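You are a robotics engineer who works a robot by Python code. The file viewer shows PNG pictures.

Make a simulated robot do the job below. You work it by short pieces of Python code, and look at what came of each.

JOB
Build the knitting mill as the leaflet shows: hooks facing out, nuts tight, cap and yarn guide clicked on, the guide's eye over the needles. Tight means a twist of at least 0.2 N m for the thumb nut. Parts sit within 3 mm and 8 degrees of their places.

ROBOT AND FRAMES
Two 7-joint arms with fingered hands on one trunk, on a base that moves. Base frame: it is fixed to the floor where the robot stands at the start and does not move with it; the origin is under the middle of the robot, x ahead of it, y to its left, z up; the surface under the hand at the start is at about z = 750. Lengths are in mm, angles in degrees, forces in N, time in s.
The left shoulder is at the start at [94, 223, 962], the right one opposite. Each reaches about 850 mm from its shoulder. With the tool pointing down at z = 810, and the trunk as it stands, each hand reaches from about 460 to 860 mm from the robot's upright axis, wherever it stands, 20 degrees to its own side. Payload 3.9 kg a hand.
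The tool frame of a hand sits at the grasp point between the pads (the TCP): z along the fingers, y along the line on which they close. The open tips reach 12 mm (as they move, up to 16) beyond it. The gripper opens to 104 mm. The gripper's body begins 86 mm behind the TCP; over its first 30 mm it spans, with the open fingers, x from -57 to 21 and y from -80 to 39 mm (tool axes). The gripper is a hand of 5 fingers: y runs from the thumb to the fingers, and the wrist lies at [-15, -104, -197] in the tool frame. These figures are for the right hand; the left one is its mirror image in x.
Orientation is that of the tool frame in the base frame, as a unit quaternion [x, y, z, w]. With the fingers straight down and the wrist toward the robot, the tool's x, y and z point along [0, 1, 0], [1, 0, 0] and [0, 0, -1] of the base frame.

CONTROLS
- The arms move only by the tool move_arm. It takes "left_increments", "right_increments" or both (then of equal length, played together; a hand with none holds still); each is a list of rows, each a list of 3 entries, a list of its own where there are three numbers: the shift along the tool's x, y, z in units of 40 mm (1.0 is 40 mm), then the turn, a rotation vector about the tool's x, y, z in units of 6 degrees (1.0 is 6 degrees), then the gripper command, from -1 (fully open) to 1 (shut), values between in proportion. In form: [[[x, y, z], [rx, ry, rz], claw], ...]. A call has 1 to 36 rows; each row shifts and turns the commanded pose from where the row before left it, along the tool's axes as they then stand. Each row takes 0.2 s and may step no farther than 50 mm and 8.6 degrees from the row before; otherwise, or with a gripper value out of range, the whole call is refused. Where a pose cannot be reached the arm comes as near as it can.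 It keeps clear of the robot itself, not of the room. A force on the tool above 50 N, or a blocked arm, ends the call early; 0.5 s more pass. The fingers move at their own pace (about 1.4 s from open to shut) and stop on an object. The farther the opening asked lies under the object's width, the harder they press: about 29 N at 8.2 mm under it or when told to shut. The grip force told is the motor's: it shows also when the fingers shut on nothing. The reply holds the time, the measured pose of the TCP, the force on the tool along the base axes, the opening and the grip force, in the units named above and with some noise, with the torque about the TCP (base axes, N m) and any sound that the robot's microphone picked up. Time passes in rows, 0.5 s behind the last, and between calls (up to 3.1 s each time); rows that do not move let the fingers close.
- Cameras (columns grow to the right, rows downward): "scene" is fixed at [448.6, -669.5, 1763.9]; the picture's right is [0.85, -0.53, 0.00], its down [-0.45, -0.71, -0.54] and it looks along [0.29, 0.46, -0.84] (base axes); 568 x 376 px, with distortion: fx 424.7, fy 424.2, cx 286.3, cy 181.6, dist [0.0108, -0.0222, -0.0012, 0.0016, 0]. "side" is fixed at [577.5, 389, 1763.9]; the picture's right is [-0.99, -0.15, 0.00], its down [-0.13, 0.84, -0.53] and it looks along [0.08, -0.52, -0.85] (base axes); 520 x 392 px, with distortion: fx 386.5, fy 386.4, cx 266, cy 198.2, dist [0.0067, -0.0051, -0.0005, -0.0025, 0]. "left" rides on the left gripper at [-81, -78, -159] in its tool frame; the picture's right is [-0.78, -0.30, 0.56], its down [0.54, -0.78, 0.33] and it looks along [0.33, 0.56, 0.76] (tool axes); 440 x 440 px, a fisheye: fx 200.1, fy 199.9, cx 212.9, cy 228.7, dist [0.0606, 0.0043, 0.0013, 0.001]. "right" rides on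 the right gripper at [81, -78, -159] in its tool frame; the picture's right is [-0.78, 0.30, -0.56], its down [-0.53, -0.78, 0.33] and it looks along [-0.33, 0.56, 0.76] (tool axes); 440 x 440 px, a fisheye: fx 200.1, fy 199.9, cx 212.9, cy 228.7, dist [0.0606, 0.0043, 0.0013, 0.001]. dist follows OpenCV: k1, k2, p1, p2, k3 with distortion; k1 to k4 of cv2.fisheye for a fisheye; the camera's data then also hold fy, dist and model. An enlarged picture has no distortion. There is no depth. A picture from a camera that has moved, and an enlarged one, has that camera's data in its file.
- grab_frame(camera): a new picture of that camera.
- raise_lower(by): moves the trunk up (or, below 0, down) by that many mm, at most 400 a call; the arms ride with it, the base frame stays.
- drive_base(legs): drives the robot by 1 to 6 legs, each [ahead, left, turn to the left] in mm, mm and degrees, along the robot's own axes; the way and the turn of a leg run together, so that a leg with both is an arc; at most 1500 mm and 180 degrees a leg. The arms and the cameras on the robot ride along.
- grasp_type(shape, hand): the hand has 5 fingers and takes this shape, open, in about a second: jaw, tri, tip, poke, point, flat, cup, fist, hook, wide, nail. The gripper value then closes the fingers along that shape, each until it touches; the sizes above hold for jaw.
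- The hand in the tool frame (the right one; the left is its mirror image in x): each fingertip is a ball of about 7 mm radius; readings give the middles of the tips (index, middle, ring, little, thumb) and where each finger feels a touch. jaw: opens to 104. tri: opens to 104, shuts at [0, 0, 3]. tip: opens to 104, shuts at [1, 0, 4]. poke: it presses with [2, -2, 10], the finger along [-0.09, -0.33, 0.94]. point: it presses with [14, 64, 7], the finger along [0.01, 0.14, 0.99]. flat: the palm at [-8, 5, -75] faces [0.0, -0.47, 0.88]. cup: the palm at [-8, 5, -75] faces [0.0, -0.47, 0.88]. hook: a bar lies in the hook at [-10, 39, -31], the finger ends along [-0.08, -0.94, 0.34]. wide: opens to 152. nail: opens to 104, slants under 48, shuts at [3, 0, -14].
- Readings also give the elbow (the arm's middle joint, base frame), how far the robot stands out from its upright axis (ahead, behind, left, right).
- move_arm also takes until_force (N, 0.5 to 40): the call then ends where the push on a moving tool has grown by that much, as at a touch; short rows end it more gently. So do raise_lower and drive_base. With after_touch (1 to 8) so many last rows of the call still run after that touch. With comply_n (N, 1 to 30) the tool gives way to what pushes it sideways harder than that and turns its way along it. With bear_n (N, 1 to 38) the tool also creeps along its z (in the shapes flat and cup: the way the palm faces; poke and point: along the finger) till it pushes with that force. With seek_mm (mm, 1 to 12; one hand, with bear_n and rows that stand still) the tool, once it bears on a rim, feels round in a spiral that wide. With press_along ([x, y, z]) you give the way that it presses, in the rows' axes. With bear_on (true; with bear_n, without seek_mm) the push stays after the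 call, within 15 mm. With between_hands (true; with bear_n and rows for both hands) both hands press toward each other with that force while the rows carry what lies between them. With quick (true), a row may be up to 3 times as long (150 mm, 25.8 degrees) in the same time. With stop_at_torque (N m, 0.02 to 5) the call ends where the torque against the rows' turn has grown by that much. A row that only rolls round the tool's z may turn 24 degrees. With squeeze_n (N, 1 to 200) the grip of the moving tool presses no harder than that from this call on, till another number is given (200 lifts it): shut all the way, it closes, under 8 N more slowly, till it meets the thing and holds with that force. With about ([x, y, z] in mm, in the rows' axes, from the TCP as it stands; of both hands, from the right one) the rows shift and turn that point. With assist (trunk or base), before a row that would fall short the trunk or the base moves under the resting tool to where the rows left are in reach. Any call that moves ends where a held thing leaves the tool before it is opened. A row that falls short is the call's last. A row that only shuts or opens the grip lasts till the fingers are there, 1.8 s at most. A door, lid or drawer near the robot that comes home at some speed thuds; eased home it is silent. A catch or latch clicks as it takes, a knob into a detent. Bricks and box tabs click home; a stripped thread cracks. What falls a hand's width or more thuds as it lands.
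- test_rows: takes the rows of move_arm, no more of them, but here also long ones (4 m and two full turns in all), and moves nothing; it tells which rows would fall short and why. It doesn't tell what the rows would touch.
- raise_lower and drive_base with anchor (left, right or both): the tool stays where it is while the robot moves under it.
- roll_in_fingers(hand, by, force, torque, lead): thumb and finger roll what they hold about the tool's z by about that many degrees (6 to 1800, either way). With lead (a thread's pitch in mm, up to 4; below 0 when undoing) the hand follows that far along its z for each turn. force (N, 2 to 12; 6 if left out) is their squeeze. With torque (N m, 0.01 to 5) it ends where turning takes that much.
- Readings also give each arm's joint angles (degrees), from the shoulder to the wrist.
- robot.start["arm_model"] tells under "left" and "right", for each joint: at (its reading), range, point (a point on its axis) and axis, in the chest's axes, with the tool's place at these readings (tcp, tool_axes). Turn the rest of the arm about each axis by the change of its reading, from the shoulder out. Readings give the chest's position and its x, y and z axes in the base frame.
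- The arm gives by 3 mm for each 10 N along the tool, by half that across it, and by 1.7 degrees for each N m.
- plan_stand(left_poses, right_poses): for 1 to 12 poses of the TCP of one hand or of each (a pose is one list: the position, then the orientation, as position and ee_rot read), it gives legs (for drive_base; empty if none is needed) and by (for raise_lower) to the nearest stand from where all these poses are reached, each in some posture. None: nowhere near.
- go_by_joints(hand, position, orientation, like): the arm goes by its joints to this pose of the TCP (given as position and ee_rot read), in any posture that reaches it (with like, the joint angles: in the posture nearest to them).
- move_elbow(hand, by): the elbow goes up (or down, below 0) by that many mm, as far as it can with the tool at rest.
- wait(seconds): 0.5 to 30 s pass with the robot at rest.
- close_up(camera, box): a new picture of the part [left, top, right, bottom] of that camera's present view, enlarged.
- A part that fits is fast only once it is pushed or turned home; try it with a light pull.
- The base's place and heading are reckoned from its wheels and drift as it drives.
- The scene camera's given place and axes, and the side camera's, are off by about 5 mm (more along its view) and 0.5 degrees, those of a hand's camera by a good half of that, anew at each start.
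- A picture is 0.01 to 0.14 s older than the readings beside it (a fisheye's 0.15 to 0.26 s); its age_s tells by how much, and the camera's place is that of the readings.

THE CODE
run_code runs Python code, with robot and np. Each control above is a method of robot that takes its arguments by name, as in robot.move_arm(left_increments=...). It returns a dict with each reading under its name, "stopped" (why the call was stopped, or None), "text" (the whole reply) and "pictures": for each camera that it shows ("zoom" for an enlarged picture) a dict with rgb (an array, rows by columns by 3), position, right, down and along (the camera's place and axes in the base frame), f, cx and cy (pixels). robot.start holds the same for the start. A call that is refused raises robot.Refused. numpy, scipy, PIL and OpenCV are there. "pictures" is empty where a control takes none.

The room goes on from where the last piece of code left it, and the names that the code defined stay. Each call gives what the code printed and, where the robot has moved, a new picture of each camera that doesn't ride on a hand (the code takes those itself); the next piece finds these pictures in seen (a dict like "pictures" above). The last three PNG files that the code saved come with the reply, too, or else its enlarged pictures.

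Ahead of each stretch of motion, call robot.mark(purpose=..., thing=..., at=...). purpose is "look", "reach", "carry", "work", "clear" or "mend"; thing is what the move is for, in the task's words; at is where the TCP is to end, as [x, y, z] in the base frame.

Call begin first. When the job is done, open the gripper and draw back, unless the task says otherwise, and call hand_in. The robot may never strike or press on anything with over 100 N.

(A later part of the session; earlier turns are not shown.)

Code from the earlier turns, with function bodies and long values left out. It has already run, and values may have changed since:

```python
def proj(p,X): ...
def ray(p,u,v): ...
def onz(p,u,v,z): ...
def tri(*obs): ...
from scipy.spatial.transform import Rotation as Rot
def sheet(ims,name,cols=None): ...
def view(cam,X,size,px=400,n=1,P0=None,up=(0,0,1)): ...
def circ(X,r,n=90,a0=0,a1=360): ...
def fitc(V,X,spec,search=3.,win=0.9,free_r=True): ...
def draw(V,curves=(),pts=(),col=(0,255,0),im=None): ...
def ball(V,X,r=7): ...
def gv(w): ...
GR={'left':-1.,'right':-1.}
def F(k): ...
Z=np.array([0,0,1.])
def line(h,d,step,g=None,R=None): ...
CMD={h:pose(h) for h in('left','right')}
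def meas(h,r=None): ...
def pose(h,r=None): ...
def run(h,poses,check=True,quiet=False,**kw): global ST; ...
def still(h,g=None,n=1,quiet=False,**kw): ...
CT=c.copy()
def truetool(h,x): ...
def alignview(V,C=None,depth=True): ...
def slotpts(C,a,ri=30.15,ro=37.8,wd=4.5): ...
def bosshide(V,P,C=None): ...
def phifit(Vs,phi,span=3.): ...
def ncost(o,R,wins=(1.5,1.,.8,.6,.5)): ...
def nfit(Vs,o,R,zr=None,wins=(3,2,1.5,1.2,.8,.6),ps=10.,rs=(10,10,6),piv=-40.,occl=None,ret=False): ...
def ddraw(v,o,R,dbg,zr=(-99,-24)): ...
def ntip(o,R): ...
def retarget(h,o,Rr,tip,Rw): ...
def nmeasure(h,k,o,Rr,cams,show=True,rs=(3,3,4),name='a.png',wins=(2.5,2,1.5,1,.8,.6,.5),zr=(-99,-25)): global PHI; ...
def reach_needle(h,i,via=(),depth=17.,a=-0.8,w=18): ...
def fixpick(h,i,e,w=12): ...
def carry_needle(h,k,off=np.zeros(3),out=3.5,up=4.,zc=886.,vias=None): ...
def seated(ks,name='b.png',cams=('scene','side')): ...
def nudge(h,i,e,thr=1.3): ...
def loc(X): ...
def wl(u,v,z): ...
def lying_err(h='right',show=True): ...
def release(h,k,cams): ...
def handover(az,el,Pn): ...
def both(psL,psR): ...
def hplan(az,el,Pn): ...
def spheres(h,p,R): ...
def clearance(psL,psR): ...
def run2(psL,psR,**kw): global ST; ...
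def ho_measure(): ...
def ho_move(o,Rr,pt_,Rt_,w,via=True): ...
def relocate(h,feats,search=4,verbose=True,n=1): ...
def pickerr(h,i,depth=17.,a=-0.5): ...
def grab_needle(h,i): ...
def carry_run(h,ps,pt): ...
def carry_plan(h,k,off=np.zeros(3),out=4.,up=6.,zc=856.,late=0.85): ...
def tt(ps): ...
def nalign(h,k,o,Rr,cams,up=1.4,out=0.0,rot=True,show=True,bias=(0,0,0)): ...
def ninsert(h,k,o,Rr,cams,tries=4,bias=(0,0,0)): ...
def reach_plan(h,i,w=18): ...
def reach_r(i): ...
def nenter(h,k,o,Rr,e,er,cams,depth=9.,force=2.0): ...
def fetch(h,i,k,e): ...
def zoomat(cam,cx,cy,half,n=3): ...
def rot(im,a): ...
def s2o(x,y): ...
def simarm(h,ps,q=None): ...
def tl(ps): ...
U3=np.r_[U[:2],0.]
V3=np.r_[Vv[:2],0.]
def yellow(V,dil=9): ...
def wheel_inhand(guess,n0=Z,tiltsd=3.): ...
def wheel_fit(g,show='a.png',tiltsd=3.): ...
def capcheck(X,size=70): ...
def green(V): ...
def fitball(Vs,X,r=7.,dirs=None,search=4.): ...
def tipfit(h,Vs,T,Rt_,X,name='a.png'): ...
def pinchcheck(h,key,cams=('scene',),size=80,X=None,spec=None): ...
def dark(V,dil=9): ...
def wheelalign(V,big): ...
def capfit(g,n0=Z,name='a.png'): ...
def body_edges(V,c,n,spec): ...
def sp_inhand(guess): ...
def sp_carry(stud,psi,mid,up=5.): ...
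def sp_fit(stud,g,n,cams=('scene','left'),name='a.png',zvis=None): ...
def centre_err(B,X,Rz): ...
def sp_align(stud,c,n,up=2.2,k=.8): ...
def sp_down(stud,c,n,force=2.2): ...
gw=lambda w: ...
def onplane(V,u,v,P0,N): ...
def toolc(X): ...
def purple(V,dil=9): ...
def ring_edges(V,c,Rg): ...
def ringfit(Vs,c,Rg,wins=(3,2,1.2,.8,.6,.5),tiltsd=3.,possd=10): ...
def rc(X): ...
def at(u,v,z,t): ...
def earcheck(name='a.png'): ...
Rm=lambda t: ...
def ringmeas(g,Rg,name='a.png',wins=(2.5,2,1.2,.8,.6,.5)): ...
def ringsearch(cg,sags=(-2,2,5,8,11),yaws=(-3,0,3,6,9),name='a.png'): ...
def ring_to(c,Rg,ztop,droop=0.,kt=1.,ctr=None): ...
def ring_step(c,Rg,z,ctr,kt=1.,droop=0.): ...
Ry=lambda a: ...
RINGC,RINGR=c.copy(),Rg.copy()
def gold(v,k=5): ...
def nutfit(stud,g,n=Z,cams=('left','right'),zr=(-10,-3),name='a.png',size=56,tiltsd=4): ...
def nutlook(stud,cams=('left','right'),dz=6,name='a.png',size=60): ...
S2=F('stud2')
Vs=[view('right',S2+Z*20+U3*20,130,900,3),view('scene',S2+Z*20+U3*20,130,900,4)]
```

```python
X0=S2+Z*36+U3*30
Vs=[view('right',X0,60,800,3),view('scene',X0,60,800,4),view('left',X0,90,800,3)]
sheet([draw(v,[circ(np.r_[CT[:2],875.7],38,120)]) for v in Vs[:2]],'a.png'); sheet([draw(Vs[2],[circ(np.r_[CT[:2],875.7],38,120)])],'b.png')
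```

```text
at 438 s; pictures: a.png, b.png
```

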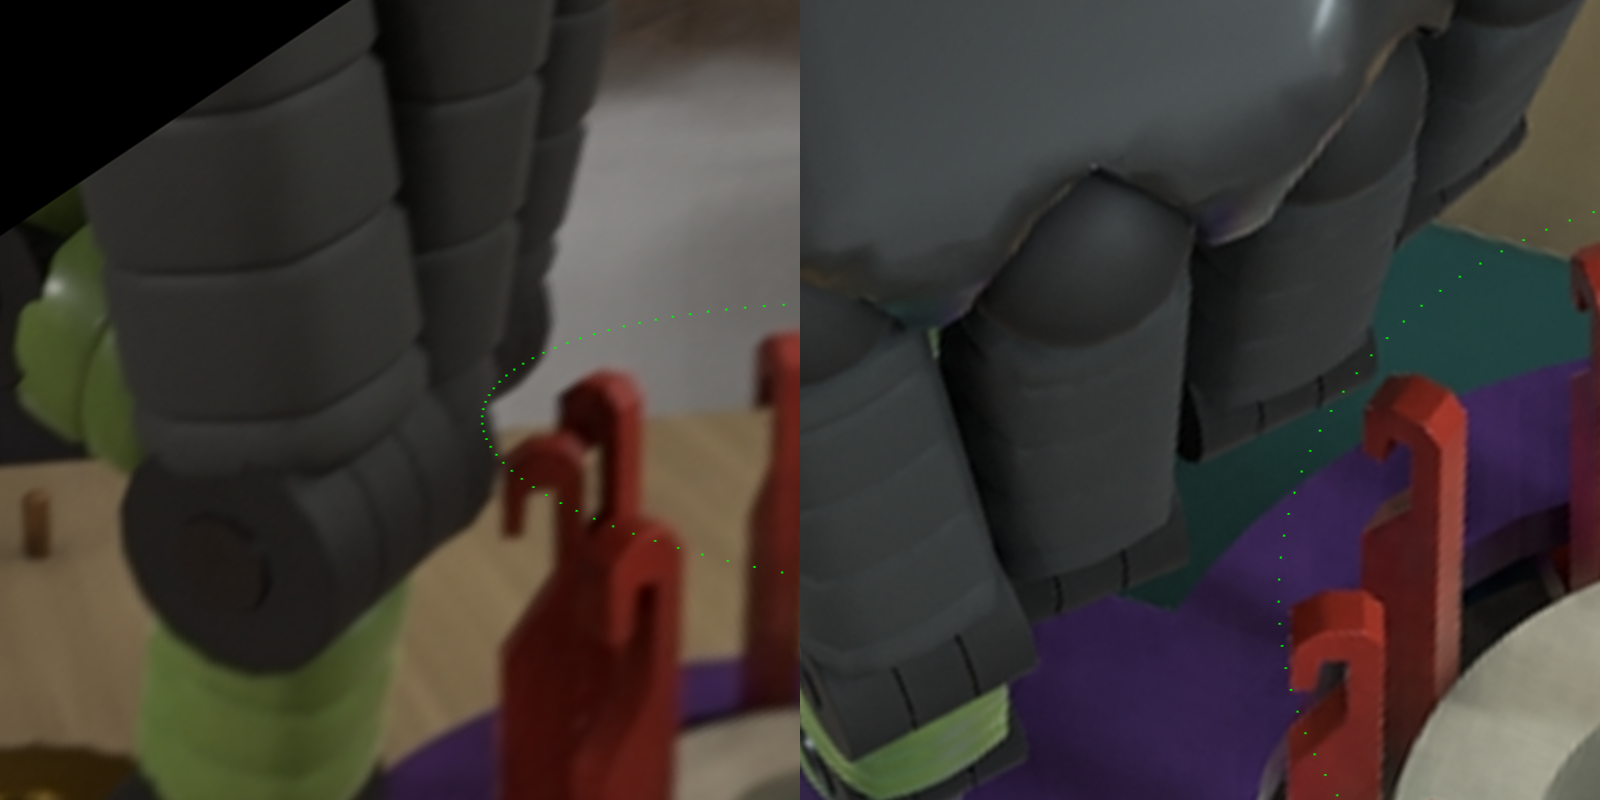

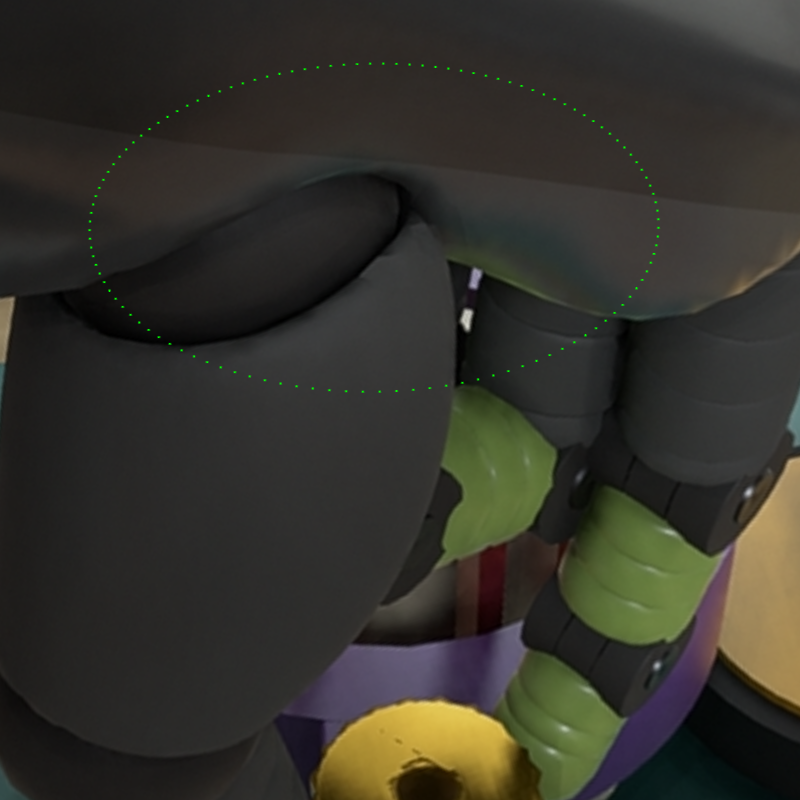

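```python
for nm,a,b in (('middle PIP',(488,490),(1187-800,560)),('ring PIP',(550,335),(1377-800,372))):
    X,e=tri((Vs[0],*a),(Vs[1],*b)); d=loc(X)-loc(S2); print(nm,d,X[2],'r from stud',np.hypot(*d[:2]),'r from hub',np.linalg.norm((X-CT)[:2]),e)
# height of the lowest silhouette of the ring-finger knuckle, if it lies at the triangulated distance
for nm,a,X in (('middle',(465,528),None),('ring',(510,390),None)):
    o,dv=ray(Vs[0],*a)
    for vv in (-15,-10,-5,0,5,10):
        t=((S2+V3*vv-o)@V3)/(dv@V3); P=o+dv*t; print(nm,vv,np.round(loc(P)-loc(S2),1),round(P[2],1))
```

```text
middle PIP [ 33.18 -12.14  32.76] 878.0880984744177 r from stud 35.328241944648894 r from hub 44.70203972272182 [0.22, 0.22]
ring PIP [42.81  4.28 39.12] 884.4465992480226 r from stud 43.02773027497444 r from hub 33.519961294643835 [0.36, 0.36]
middle -15 [ 30.9 -15.   31. ] 876.4
middle -10 [ 32.3 -10.   29.1] 874.4
middle -5 [33.7 -5.  27.2] 872.5
middle 0 [35.2 -0.  25.3] 870.6
middle 5 [36.6  5.  23.3] 868.7
middle 10 [38.  10.  21.4] 866.7
ring -15 [ 34.1 -15.   40.8] 886.2
ring -10 [ 35.6 -10.   39.2] 884.6
ring -5 [37.1 -5.  37.7] 883.0
ring 0 [38.6 -0.  36.1] 881.4
ring 5 [40.2  5.  34.5] 879.8
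ring 10 [41.7 10.  32.9] 878.2
at 438 s; pictures: none, as the robot has not moved
```

```python
pL,RL=pose('left')
robot.mark(purpose='work',thing='left thumb nut',at=[float(x) for x in pL-Z*2])
ST=robot.roll_in_fingers(hand='left',by=1080,force=8,torque=0.08,lead=1.0)
print(ST['text'].split('right_position')[0]); print('...'); print(ST['text'].split('chest axes')[-1]); print(ST['stopped'])
Vs=nutlook('stud2',dz=2)
```

```text
time: 497.7
left_position: [485.5, -55.4, 846.8]
left_ee_rot: [0.993, 0.118, -0.002, 0.0]
left_wrist_force: [0.3, -0.7, 0.4]
left_wrist_torque: [0.0, -0.01, 0.0]
left_gripper_width: 31.2
left_finger_force: 0.0
left_shape: tip
left_fingertips: [[-1.3, 20.2, 5.0], [7.9, -3.2, -50.5], [24.8, -4.6, -59.1], [36.5, -7.4, -64.8], [1.4, -21.8, 3.1]]
left_joint angles: [129.4, 34.6, -95.1, 126.3, 82.6, -58.0, 47.6]
left_elbow: [584.3, 332.2, 1061.7]

...
: [[0.8628, -0.406, -0.3012], [0.426, 0.9047, 0.0007], [0.2722, -0.1289, 0.9536]]
fingers rolled: 1079.0
strokes: 30
None
at 498 s; pictures: scene, side, a.png
```

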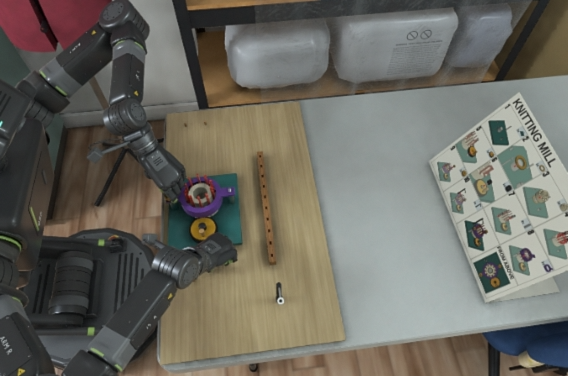

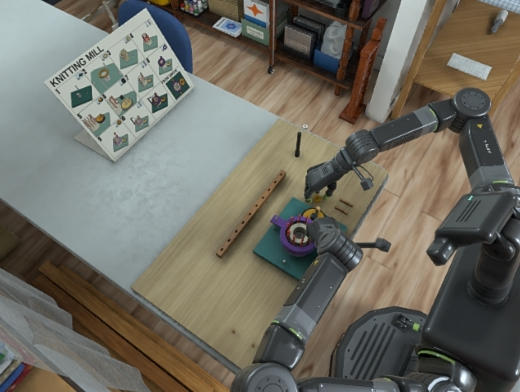

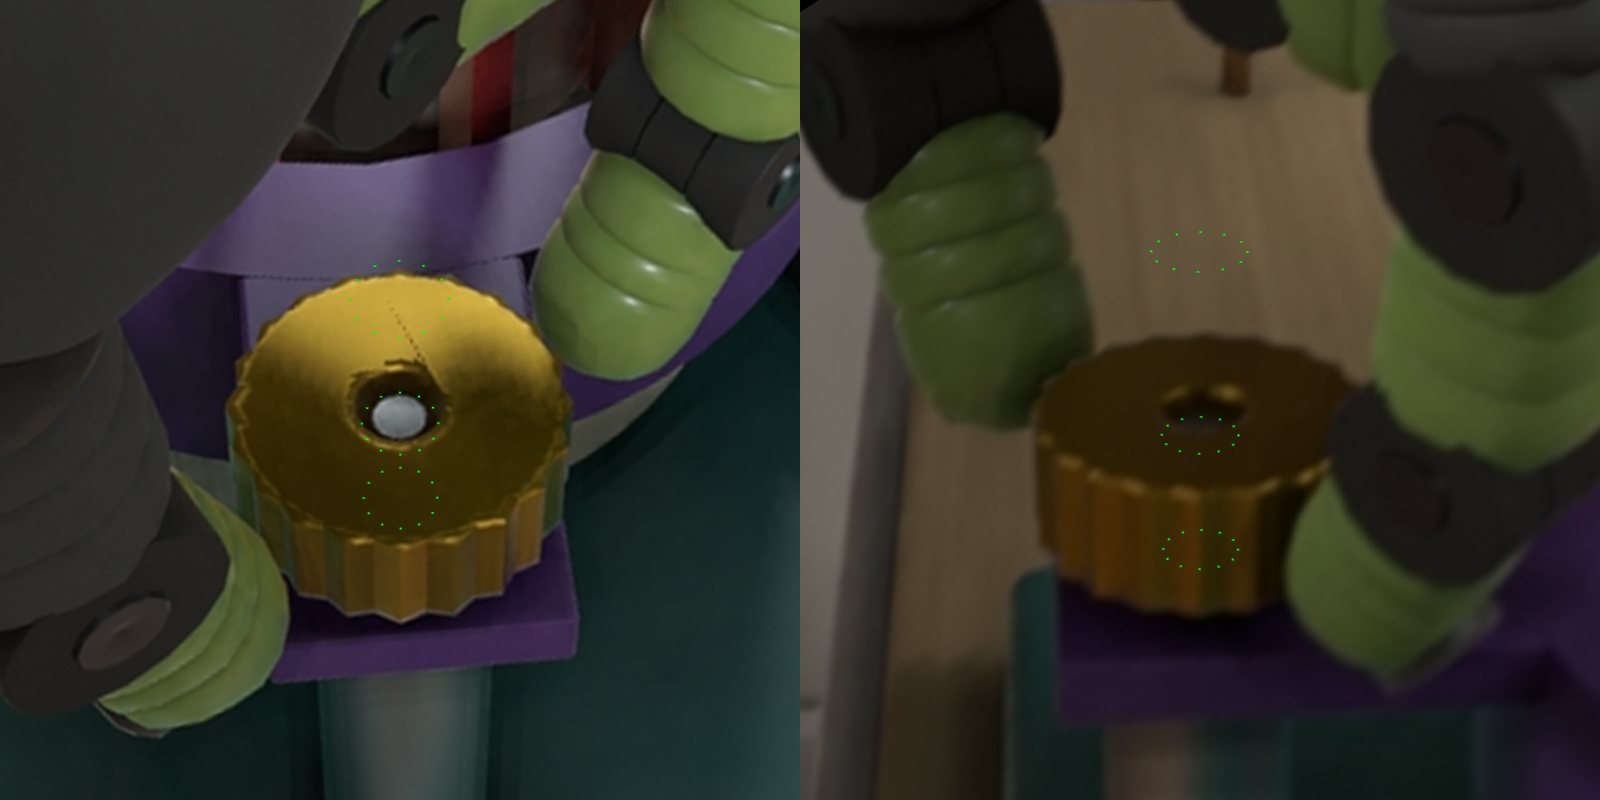

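```python
ST=robot.roll_in_fingers(hand='left',by=720,force=8,torque=0.08,lead=1.0)
print(ST['text'].split('right_position')[0]); print('...'); print(ST['text'].split('chest axes')[-1]); print(ST['stopped'])
Vs=nutlook('stud2',dz=2)
```

```text
time: 503.1
left_position: [485.5, -55.4, 846.8]
left_ee_rot: [0.993, 0.118, -0.002, 0.0]
left_wrist_force: [-0.3, -0.1, 0.0]
left_mean force: [0.36, -0.43, 0.24]
left_wrist_torque: [0.0, 0.0, -0.05]
left_gripper_width: 24.9
left_finger_force: 0.1
left_shape: tip
left_fingertips: [[-9.2, 18.8, 4.0], [7.9, -3.2, -50.5], [25.0, -7.2, -58.3], [37.4, -6.8, -63.8], [8.7, -20.0, 2.9]]
left_joint angles: [129.4, 34.6, -95.1, 126.2, 82.6, -58.0, 47.6]
left_elbow: [584.3, 332.2, 1061.7]

...
: [[0.8628, -0.4061, -0.3012], [0.4261, 0.9047, 0.0007], [0.2722, -0.1289, 0.9536]]
fingers rolled: 33.0
strokes: 1
stopped: the twist at the wrist rose to the torque asked for
the twist at the wrist rose to the torque asked for
at 503 s; pictures: scene, side, a.png
```

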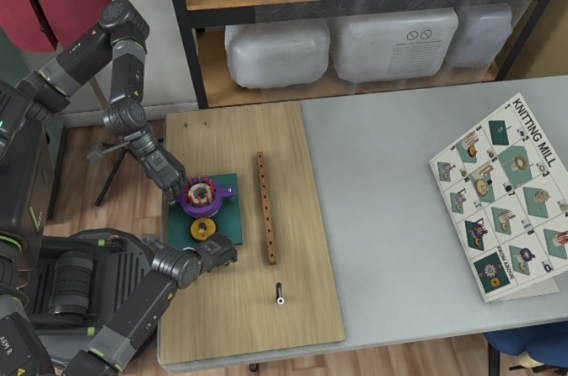

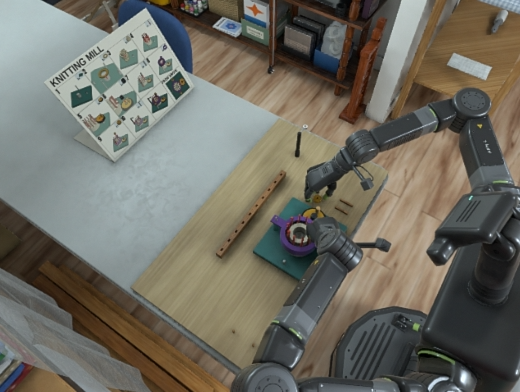

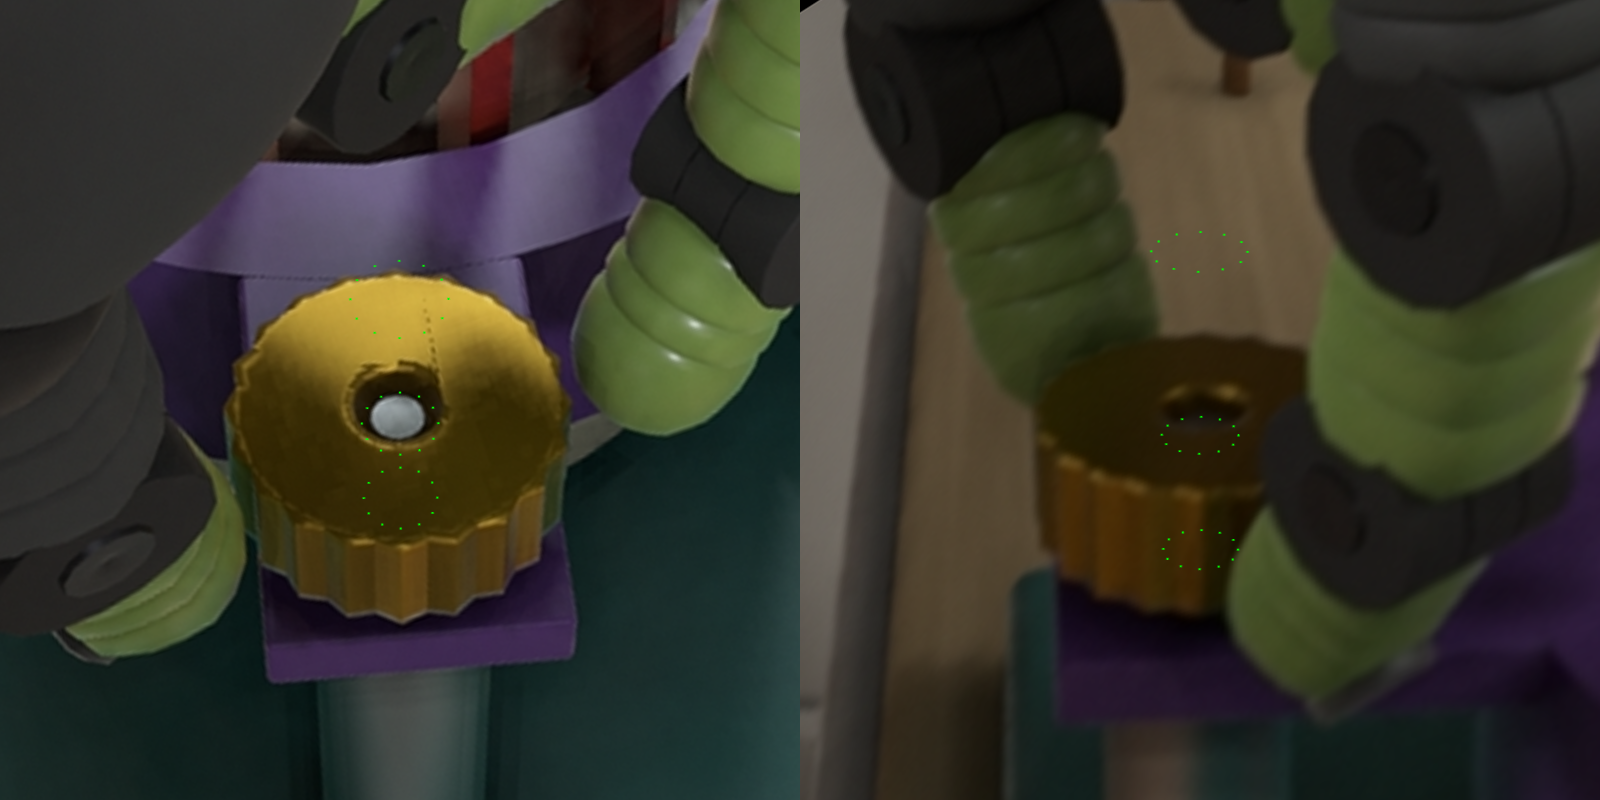

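```python
CMD['left']=meas('left'); GR['left']=gv(25)
still('left',gv(33),1); print(ST['left_fingertips'])
still('left',1.0,1,squeeze_n=29); still('left',1.0,2); print(ST['left_fingertips'])
Vs=nutlook('stud2',dz=2)
```

```text
left t 503.6 p [485.5 -55.4 846.8] psi -51.7 z [-0.2 -0. ] F [0.2, -0.4, 0.4] [0.17, 0.03, -0.22] T [0.0, -0.02, -0.02] w 30.2 gf 0.1 []
   meas-cmd [0. 0. 0.] [0. 0. 0.] rows 1
[[0.2, 24.6, 3.8], [8.2, -3.5, -48.5], [24.7, -6.6, -56.7], [36.6, -8.4, -62.1], [-0.8, -24.6, 2.5]]
left t 505.0 p [483.9 -55.5 846.9] psi -51.9 z [-0.2 -0. ] F [-4.3, -1.2, 0.4] [-1.07, -0.94, -0.17] T [-0.04, 0.04, 0.01] w 14.5 gf 28.6 ['left_touch: [[0.4, 11.4, 4.3], -, -, -, [2.2, -11.9, 3.0]]']
   meas-cmd [-1.6 -0.1  0.1] [-0.   -0.   -0.11] rows 1
left t 505.6 p [483.7 -55.2 846.8] psi -51.7 z [-0.4  0.1] F [-4.5, -1.7, -0.1] [-4.22, -0.68, -0.23] T [-0.08, 0.02, -0.01] w 14.5 gf 29.0 ['left_touch: [[0.5, 11.3, 4.0], -, -, -, [1.3, -12.6, 1.4]]']
   meas-cmd [-1.8  0.2  0. ] [ 0.1   0.13 -0.  ] rows 2
[[-1.2, 15.0, 4.5], [8.8, -3.1, -58.8], [25.1, -5.4, -64.1], [35.4, -6.2, -70.7], [0.0, -16.2, 2.5]]
at 506 s; pictures: scene, side, a.png
```

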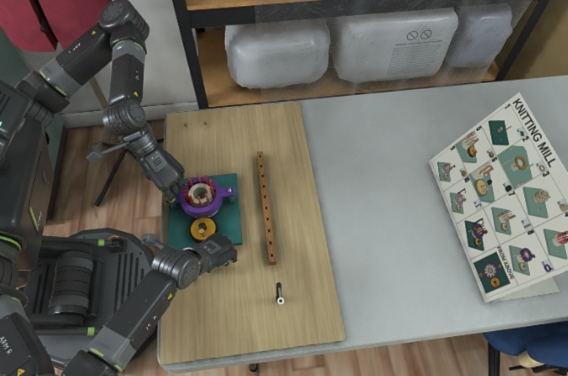

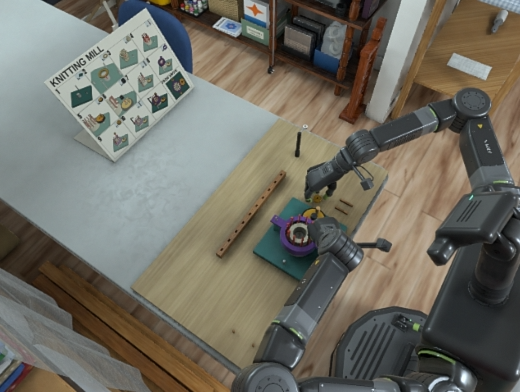

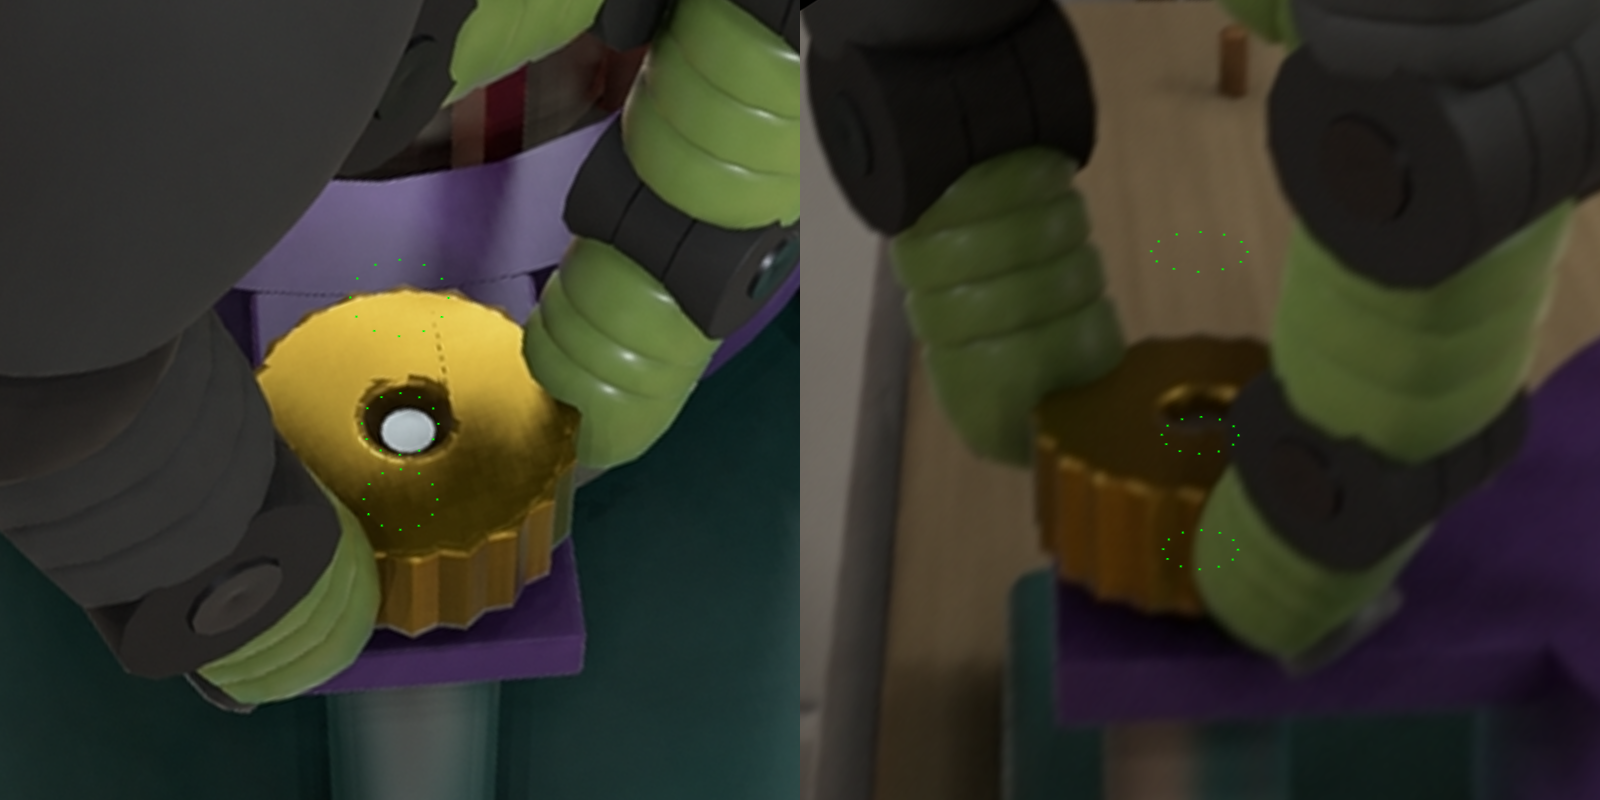

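```python
pL,RL=pose('left')
p1=pL+RL[:,0]*1.2+RL[:,1]*0.0
run('left',[(p1,RL,1.)]*3,check=False)
def wrist_turn(h,deg,step=2.,ax=(0,-0.6,0),**kw):
    p,R=pose(h); A=p+R@np.array(ax); n=int(np.ceil(abs(deg)/step)); ps=[]
    for i in range(1,n+1):
        Rn_=R@Rot.from_rotvec([0,0,np.radians(deg*i/n)]).as_matrix(); ps.append((A-Rn_@np.array(ax),Rn_,GR[h]))
    return run(h,ps,check=False,**kw)
if np.linalg.norm(ST['left_wrist_force'][:2])<3:
    wrist_turn('left',24,2.,stop_at_torque=0.3)
    print(ST['text'].split('chest axes')[-1]); print(ST['left_fingertips'])
Vs=nutlook('stud2',dz=2)
```

```text
left t 506.2 p [483.8 -55.3 846.7] psi -51.9 z [-0.4  0.1] F [-4.4, 0.4, 1.1] [-4.77, -0.49, 0.06] T [-0.05, -0.04, -0.03] w 14.4 gf 29.1 ['left_touch: [[0.1, 12.9, 4.0], -, -, -, [1.4, -11.7, 2.0]]']
   meas-cmd [-2.87 -0.18 -0.1 ] [ 0.1   0.13 -0.11] rows 3
at 506 s; pictures: scene, side, a.png
```

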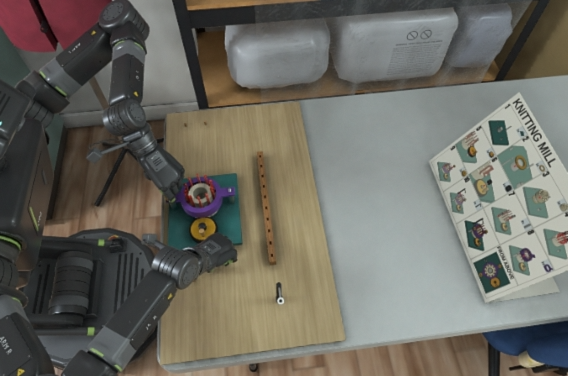

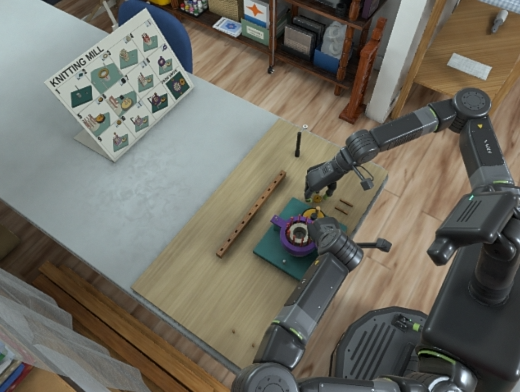

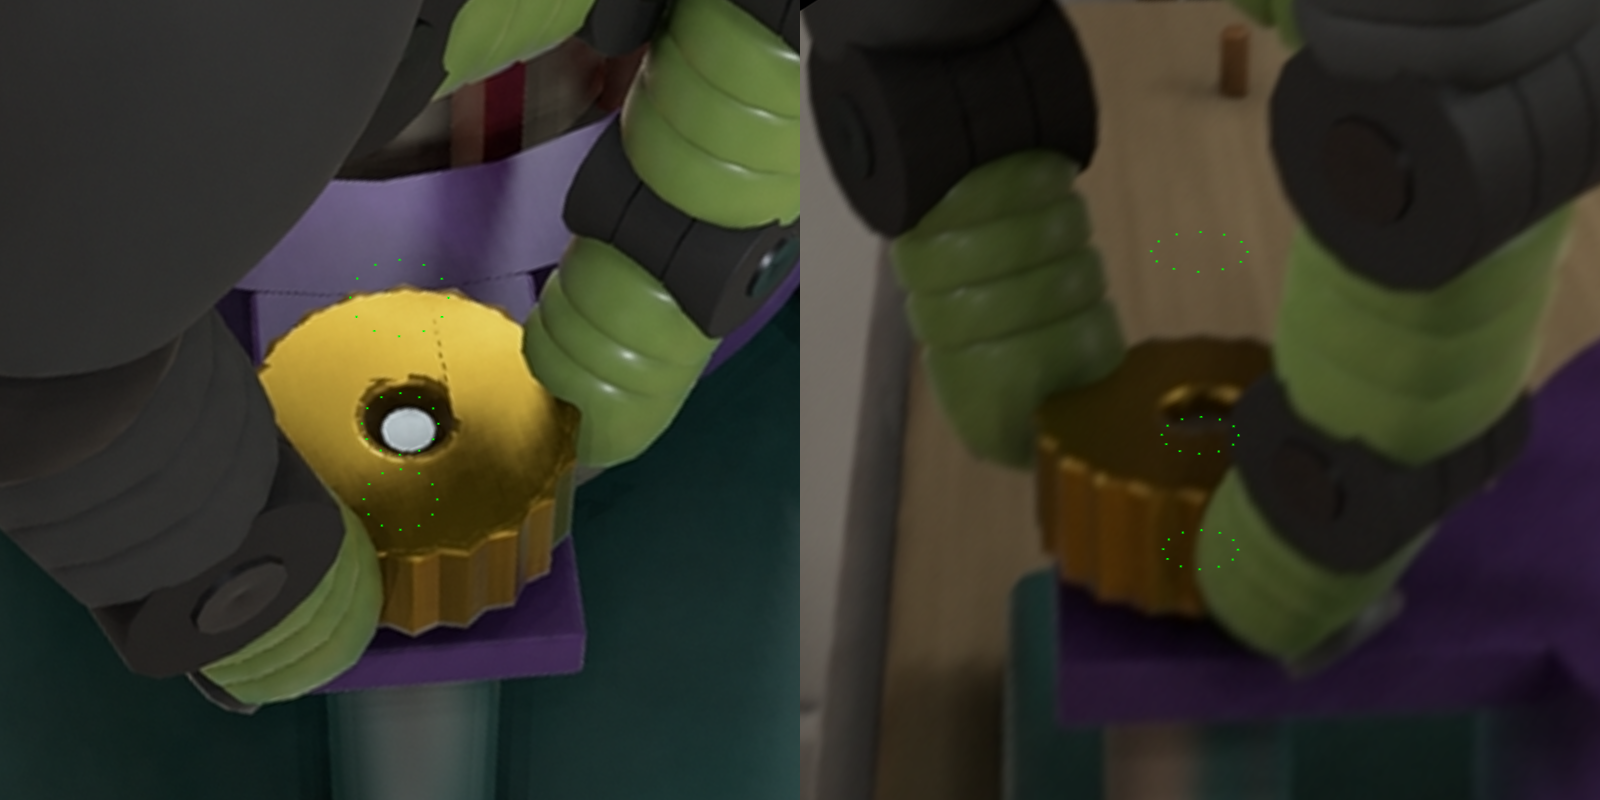

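```python
pL,RL=pose('left'); A=pL-RL[:,0]*2.2+RL@np.array([1.2,-.6,0]); ps=[]
for i in range(1,13):
    Rn_=RL@Rot.from_rotvec([0,0,np.radians(2.*i)]).as_matrix(); ps.append((A+RL[:,0]*2.2*max(0,1-i/2)-Rn_@np.array([1.2,-.6,0]),Rn_,1.))
run('left',ps,check=False,stop_at_torque=0.3)
print(ST['text'].split('chest axes')[-1]); print(ST['left_fingertips'])
Vs=nutlook('stud2',dz=2)
```

```text
left t 509.1 p [478.2 -57.4 847.9] psi -76.2 z [-0.5 -0.1] F [-13.0, -5.0, -0.4]  T [0.03, -0.01, 0.08] w 8.5 gf 0.0 ['left_touch: [[1.3, 3.0, 2.2], -, -, -, [-3.1, -4.7, 1.1]]']
   meas-cmd [-6.06 -2.26  1.1 ] [-0.05  0.24 -0.46] rows 12
: [[0.8632, -0.4062, -0.2998], [0.4264, 0.9045, 0.0022], [0.2703, -0.1297, 0.954]]
[[-1.8, 6.9, 3.4], [8.2, -4.4, -55.9], [24.0, -6.1, -62.7], [35.7, -6.8, -67.4], [-8.3, 1.0, -2.3]]
at 509 s; pictures: scene, side, a.png
```

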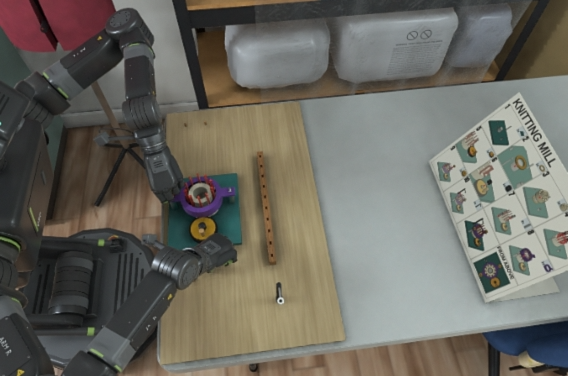

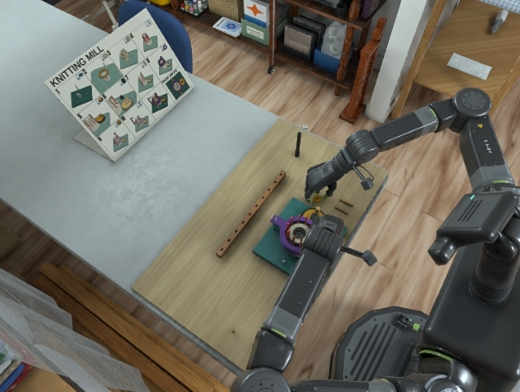

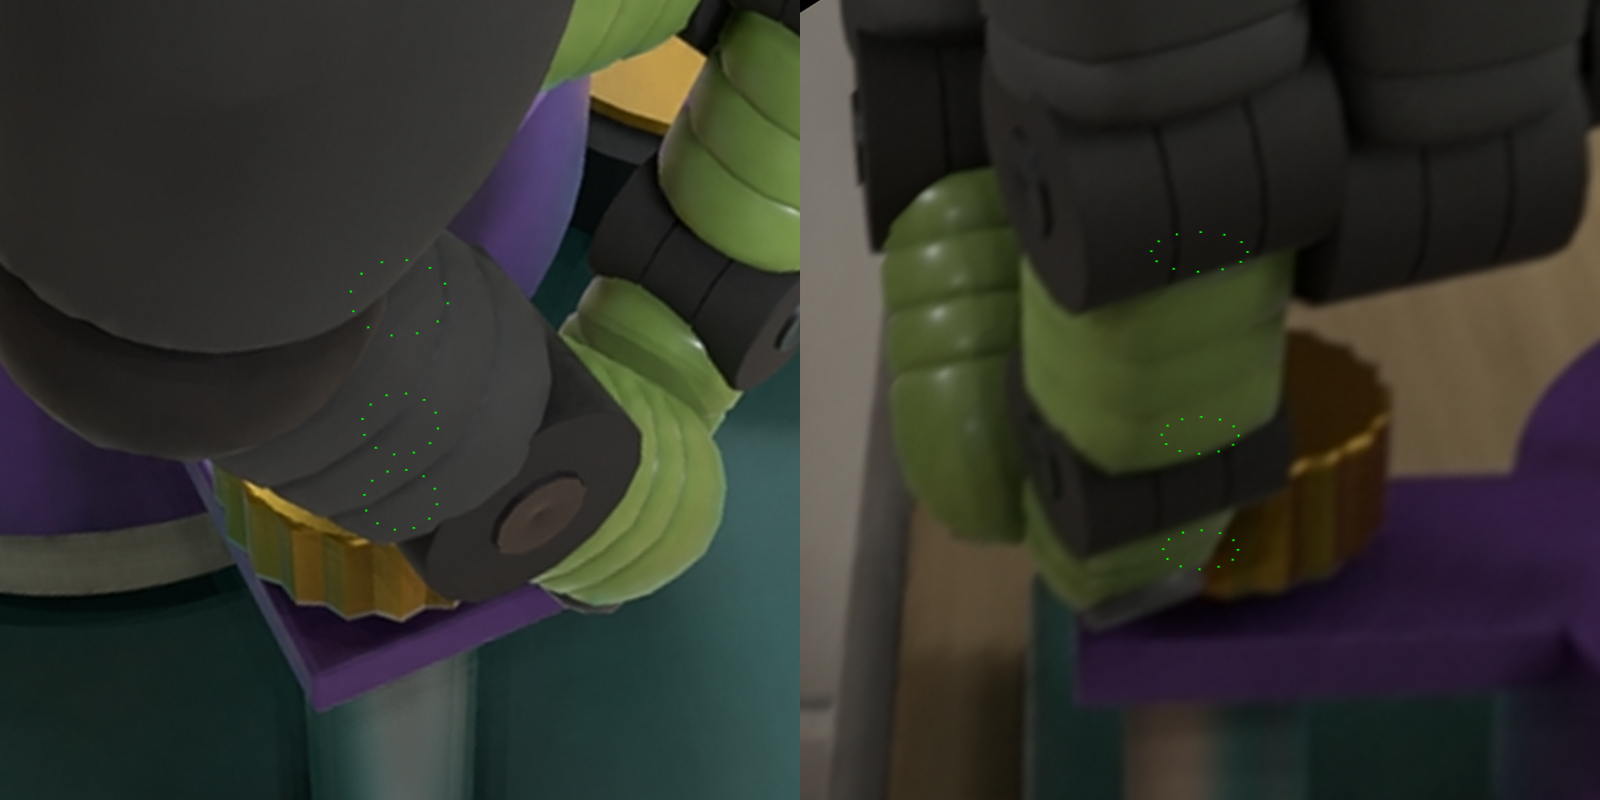

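```python
pL,RL=pose('left'); pm,_=meas('left')
robot.mark(purpose='mend',thing='left thumb nut',at=[float(x) for x in pm-RL[:,0]*2])
p1=pL-RL[:,0]*8
run('left',[(pL-RL[:,0]*4,RL,1.),(p1,RL,gv(15)),(p1,RL,gv(38))],check=False)
still('left',gv(38),2); print(ST['left_fingertips'])
c,Rg=ringmeas(RINGC,RINGR,name='b.png',wins=(4,3,2,1.2,.8,.6,.5))
Vs=nutlook('stud2',dz=2,size=80)
```

```text
left t 510.6 p [477.5 -54.3 847.8] psi -75.7 z [-0.1  0. ] F [0.6, -0.8, 0.0]  T [0.02, 0.03, 0.01] w 39.9 gf 0.2 []
   meas-cmd [ 1.1  -0.61  0.96] [ 0.04 -0.11  0.01] rows 3
left t 511.1 p [477.4 -54.4 847.8] psi -75.7 z [-0.1  0. ] F [0.8, -0.1, 0.0] [-0.04, -0.19, -0.4] T [0.05, 0.02, -0.02] w 39.5 gf 0.0 []
   meas-cmd [ 1.   -0.71  0.96] [ 0.04 -0.11  0.01] rows 2
[[-0.2, 27.0, 4.7], [9.4, -4.2, -46.9], [25.3, -7.1, -55.1], [36.1, -7.7, -61.8], [0.3, -26.6, 2.9]]
  centre [  0.62   0.21 -10.98] z 834.3 rot(u,v,z) [-0.17  0.22 -0.56] h1 [  0.58  -0.55 -16.26] h2 [  0.61   0.94 -15.7 ] 325 [332, 262]
at 511 s; pictures: scene, side, b.png, a.png
```

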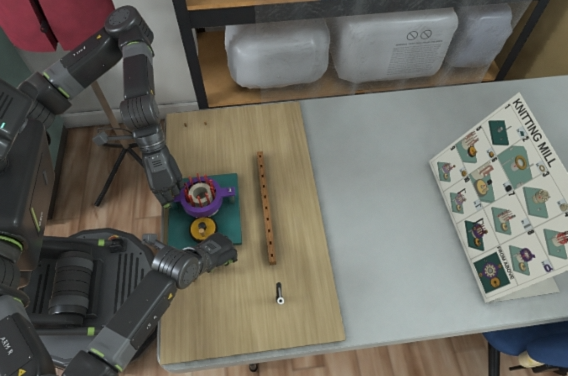

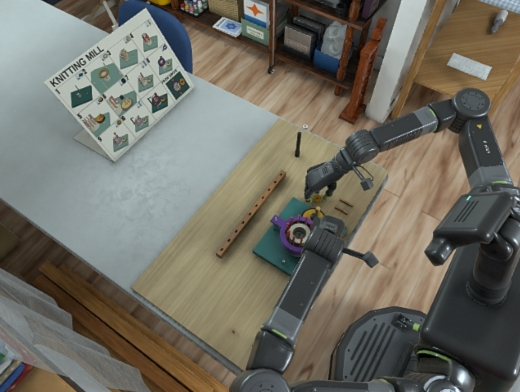

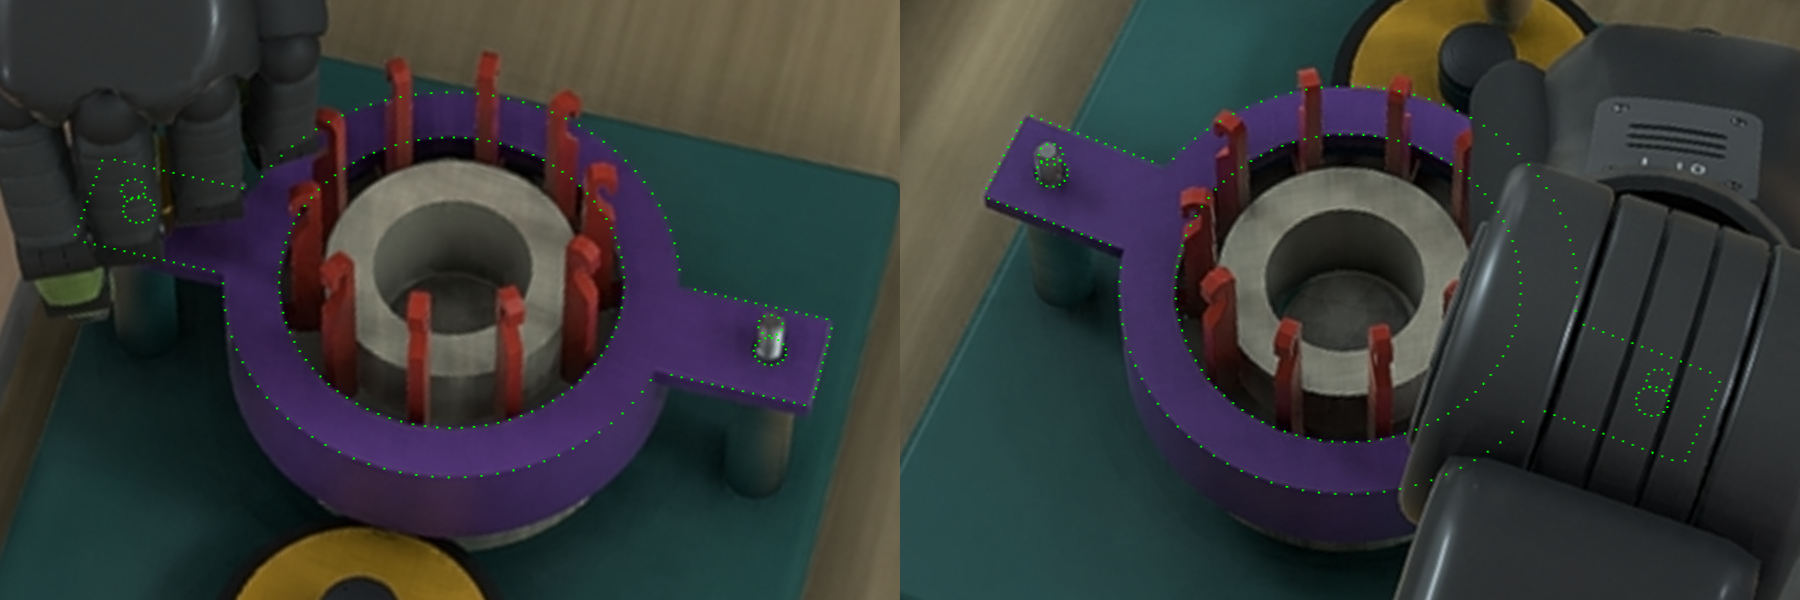

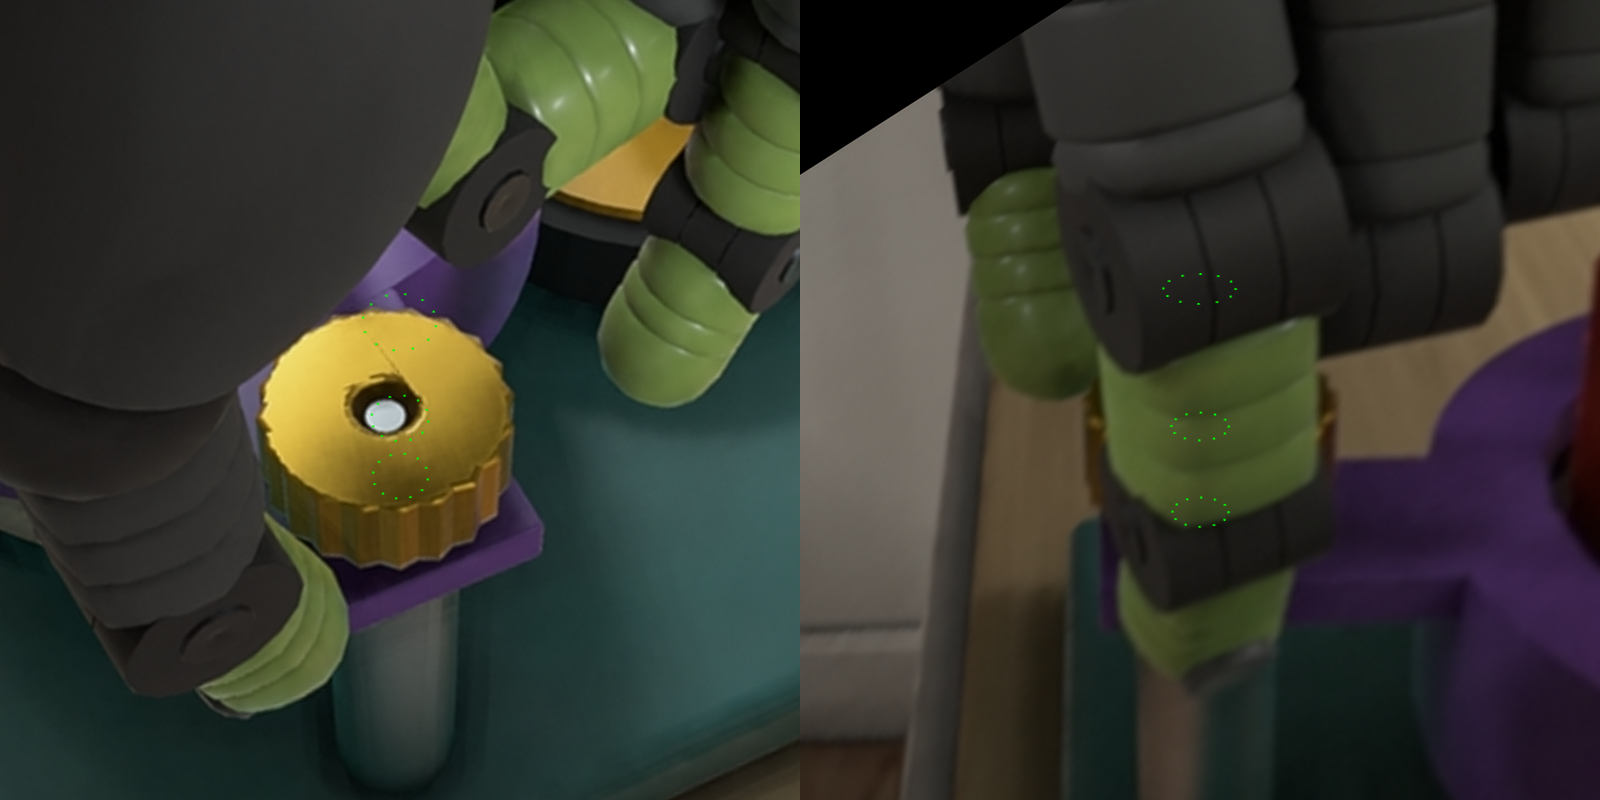

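```python
def nut_in_hand(h,X,other,name='a.png',cams=()):
    V=view(h,X,80,800,3); Xf,sp,q=fitc(V,X,[(12.4,0,'all'),(3.6,0,'all')],search=3,free_r=False)
    pt_,Rt_=truetool(h,np.zeros(6)); T=pt_+(np.array(ST[h+'_fingertips'])+(np.array([-1.0,-1.0,0]) if h=='left' else np.array([1.,0,0])))@Rt_.T
    Vo=[V]+[view(cm,X,80,800,3) for cm in other]
    # tips on their rays at the modelled height
    out=[]
    for i,s,r in ((0,-1,7.),(4,1,8.)):
        B,qq=fitball([V],T[i],r,Rt_@np.array([0,.6*s,.8]),search=2.5); uv=proj(V,B)[0]; B=onz(V,uv[0],uv[1],T[i][2]); out.append(B); print('  tip',i,Rt_.T@(B-Xf),'vs model',Rt_.T@(B-T[i]))
    print('  nut seen at',loc(Xf)-loc(X),round(q,2))
    sheet([draw(v,[ball(v,t,r) for t,r in zip(out,(7,8))]+[circ(Xf,12.4,40),circ(Xf,3.6,16)]) for v in Vo],name)
    a,b=[Rt_.T@(t-Xf) for t in out]; e=np.array([(a[0]+b[0])/2,((a[1]-7)+(b[1]+8))/2-.4,(a[2]+b[2])/2]); print('  pinch centre - nut top',e); return e,Xf
N2=S2+U3*.8+V3*1.4+Z*1.5
e,Xf=nut_in_hand('left',N2,('right',))
```

```text
tip 0 [-10.7   30.08   3.9 ] vs model [ 0.37 -0.29 -0.  ]
  tip 4 [ -9.97 -24.12   2.09] vs model [ 0.6  -0.89 -0.  ]
  nut seen at [-0.44 -0.14  0.  ] 0.44
  pinch centre - nut top [-10.33   3.08   2.99]
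at 511 s; pictures: a.png
```

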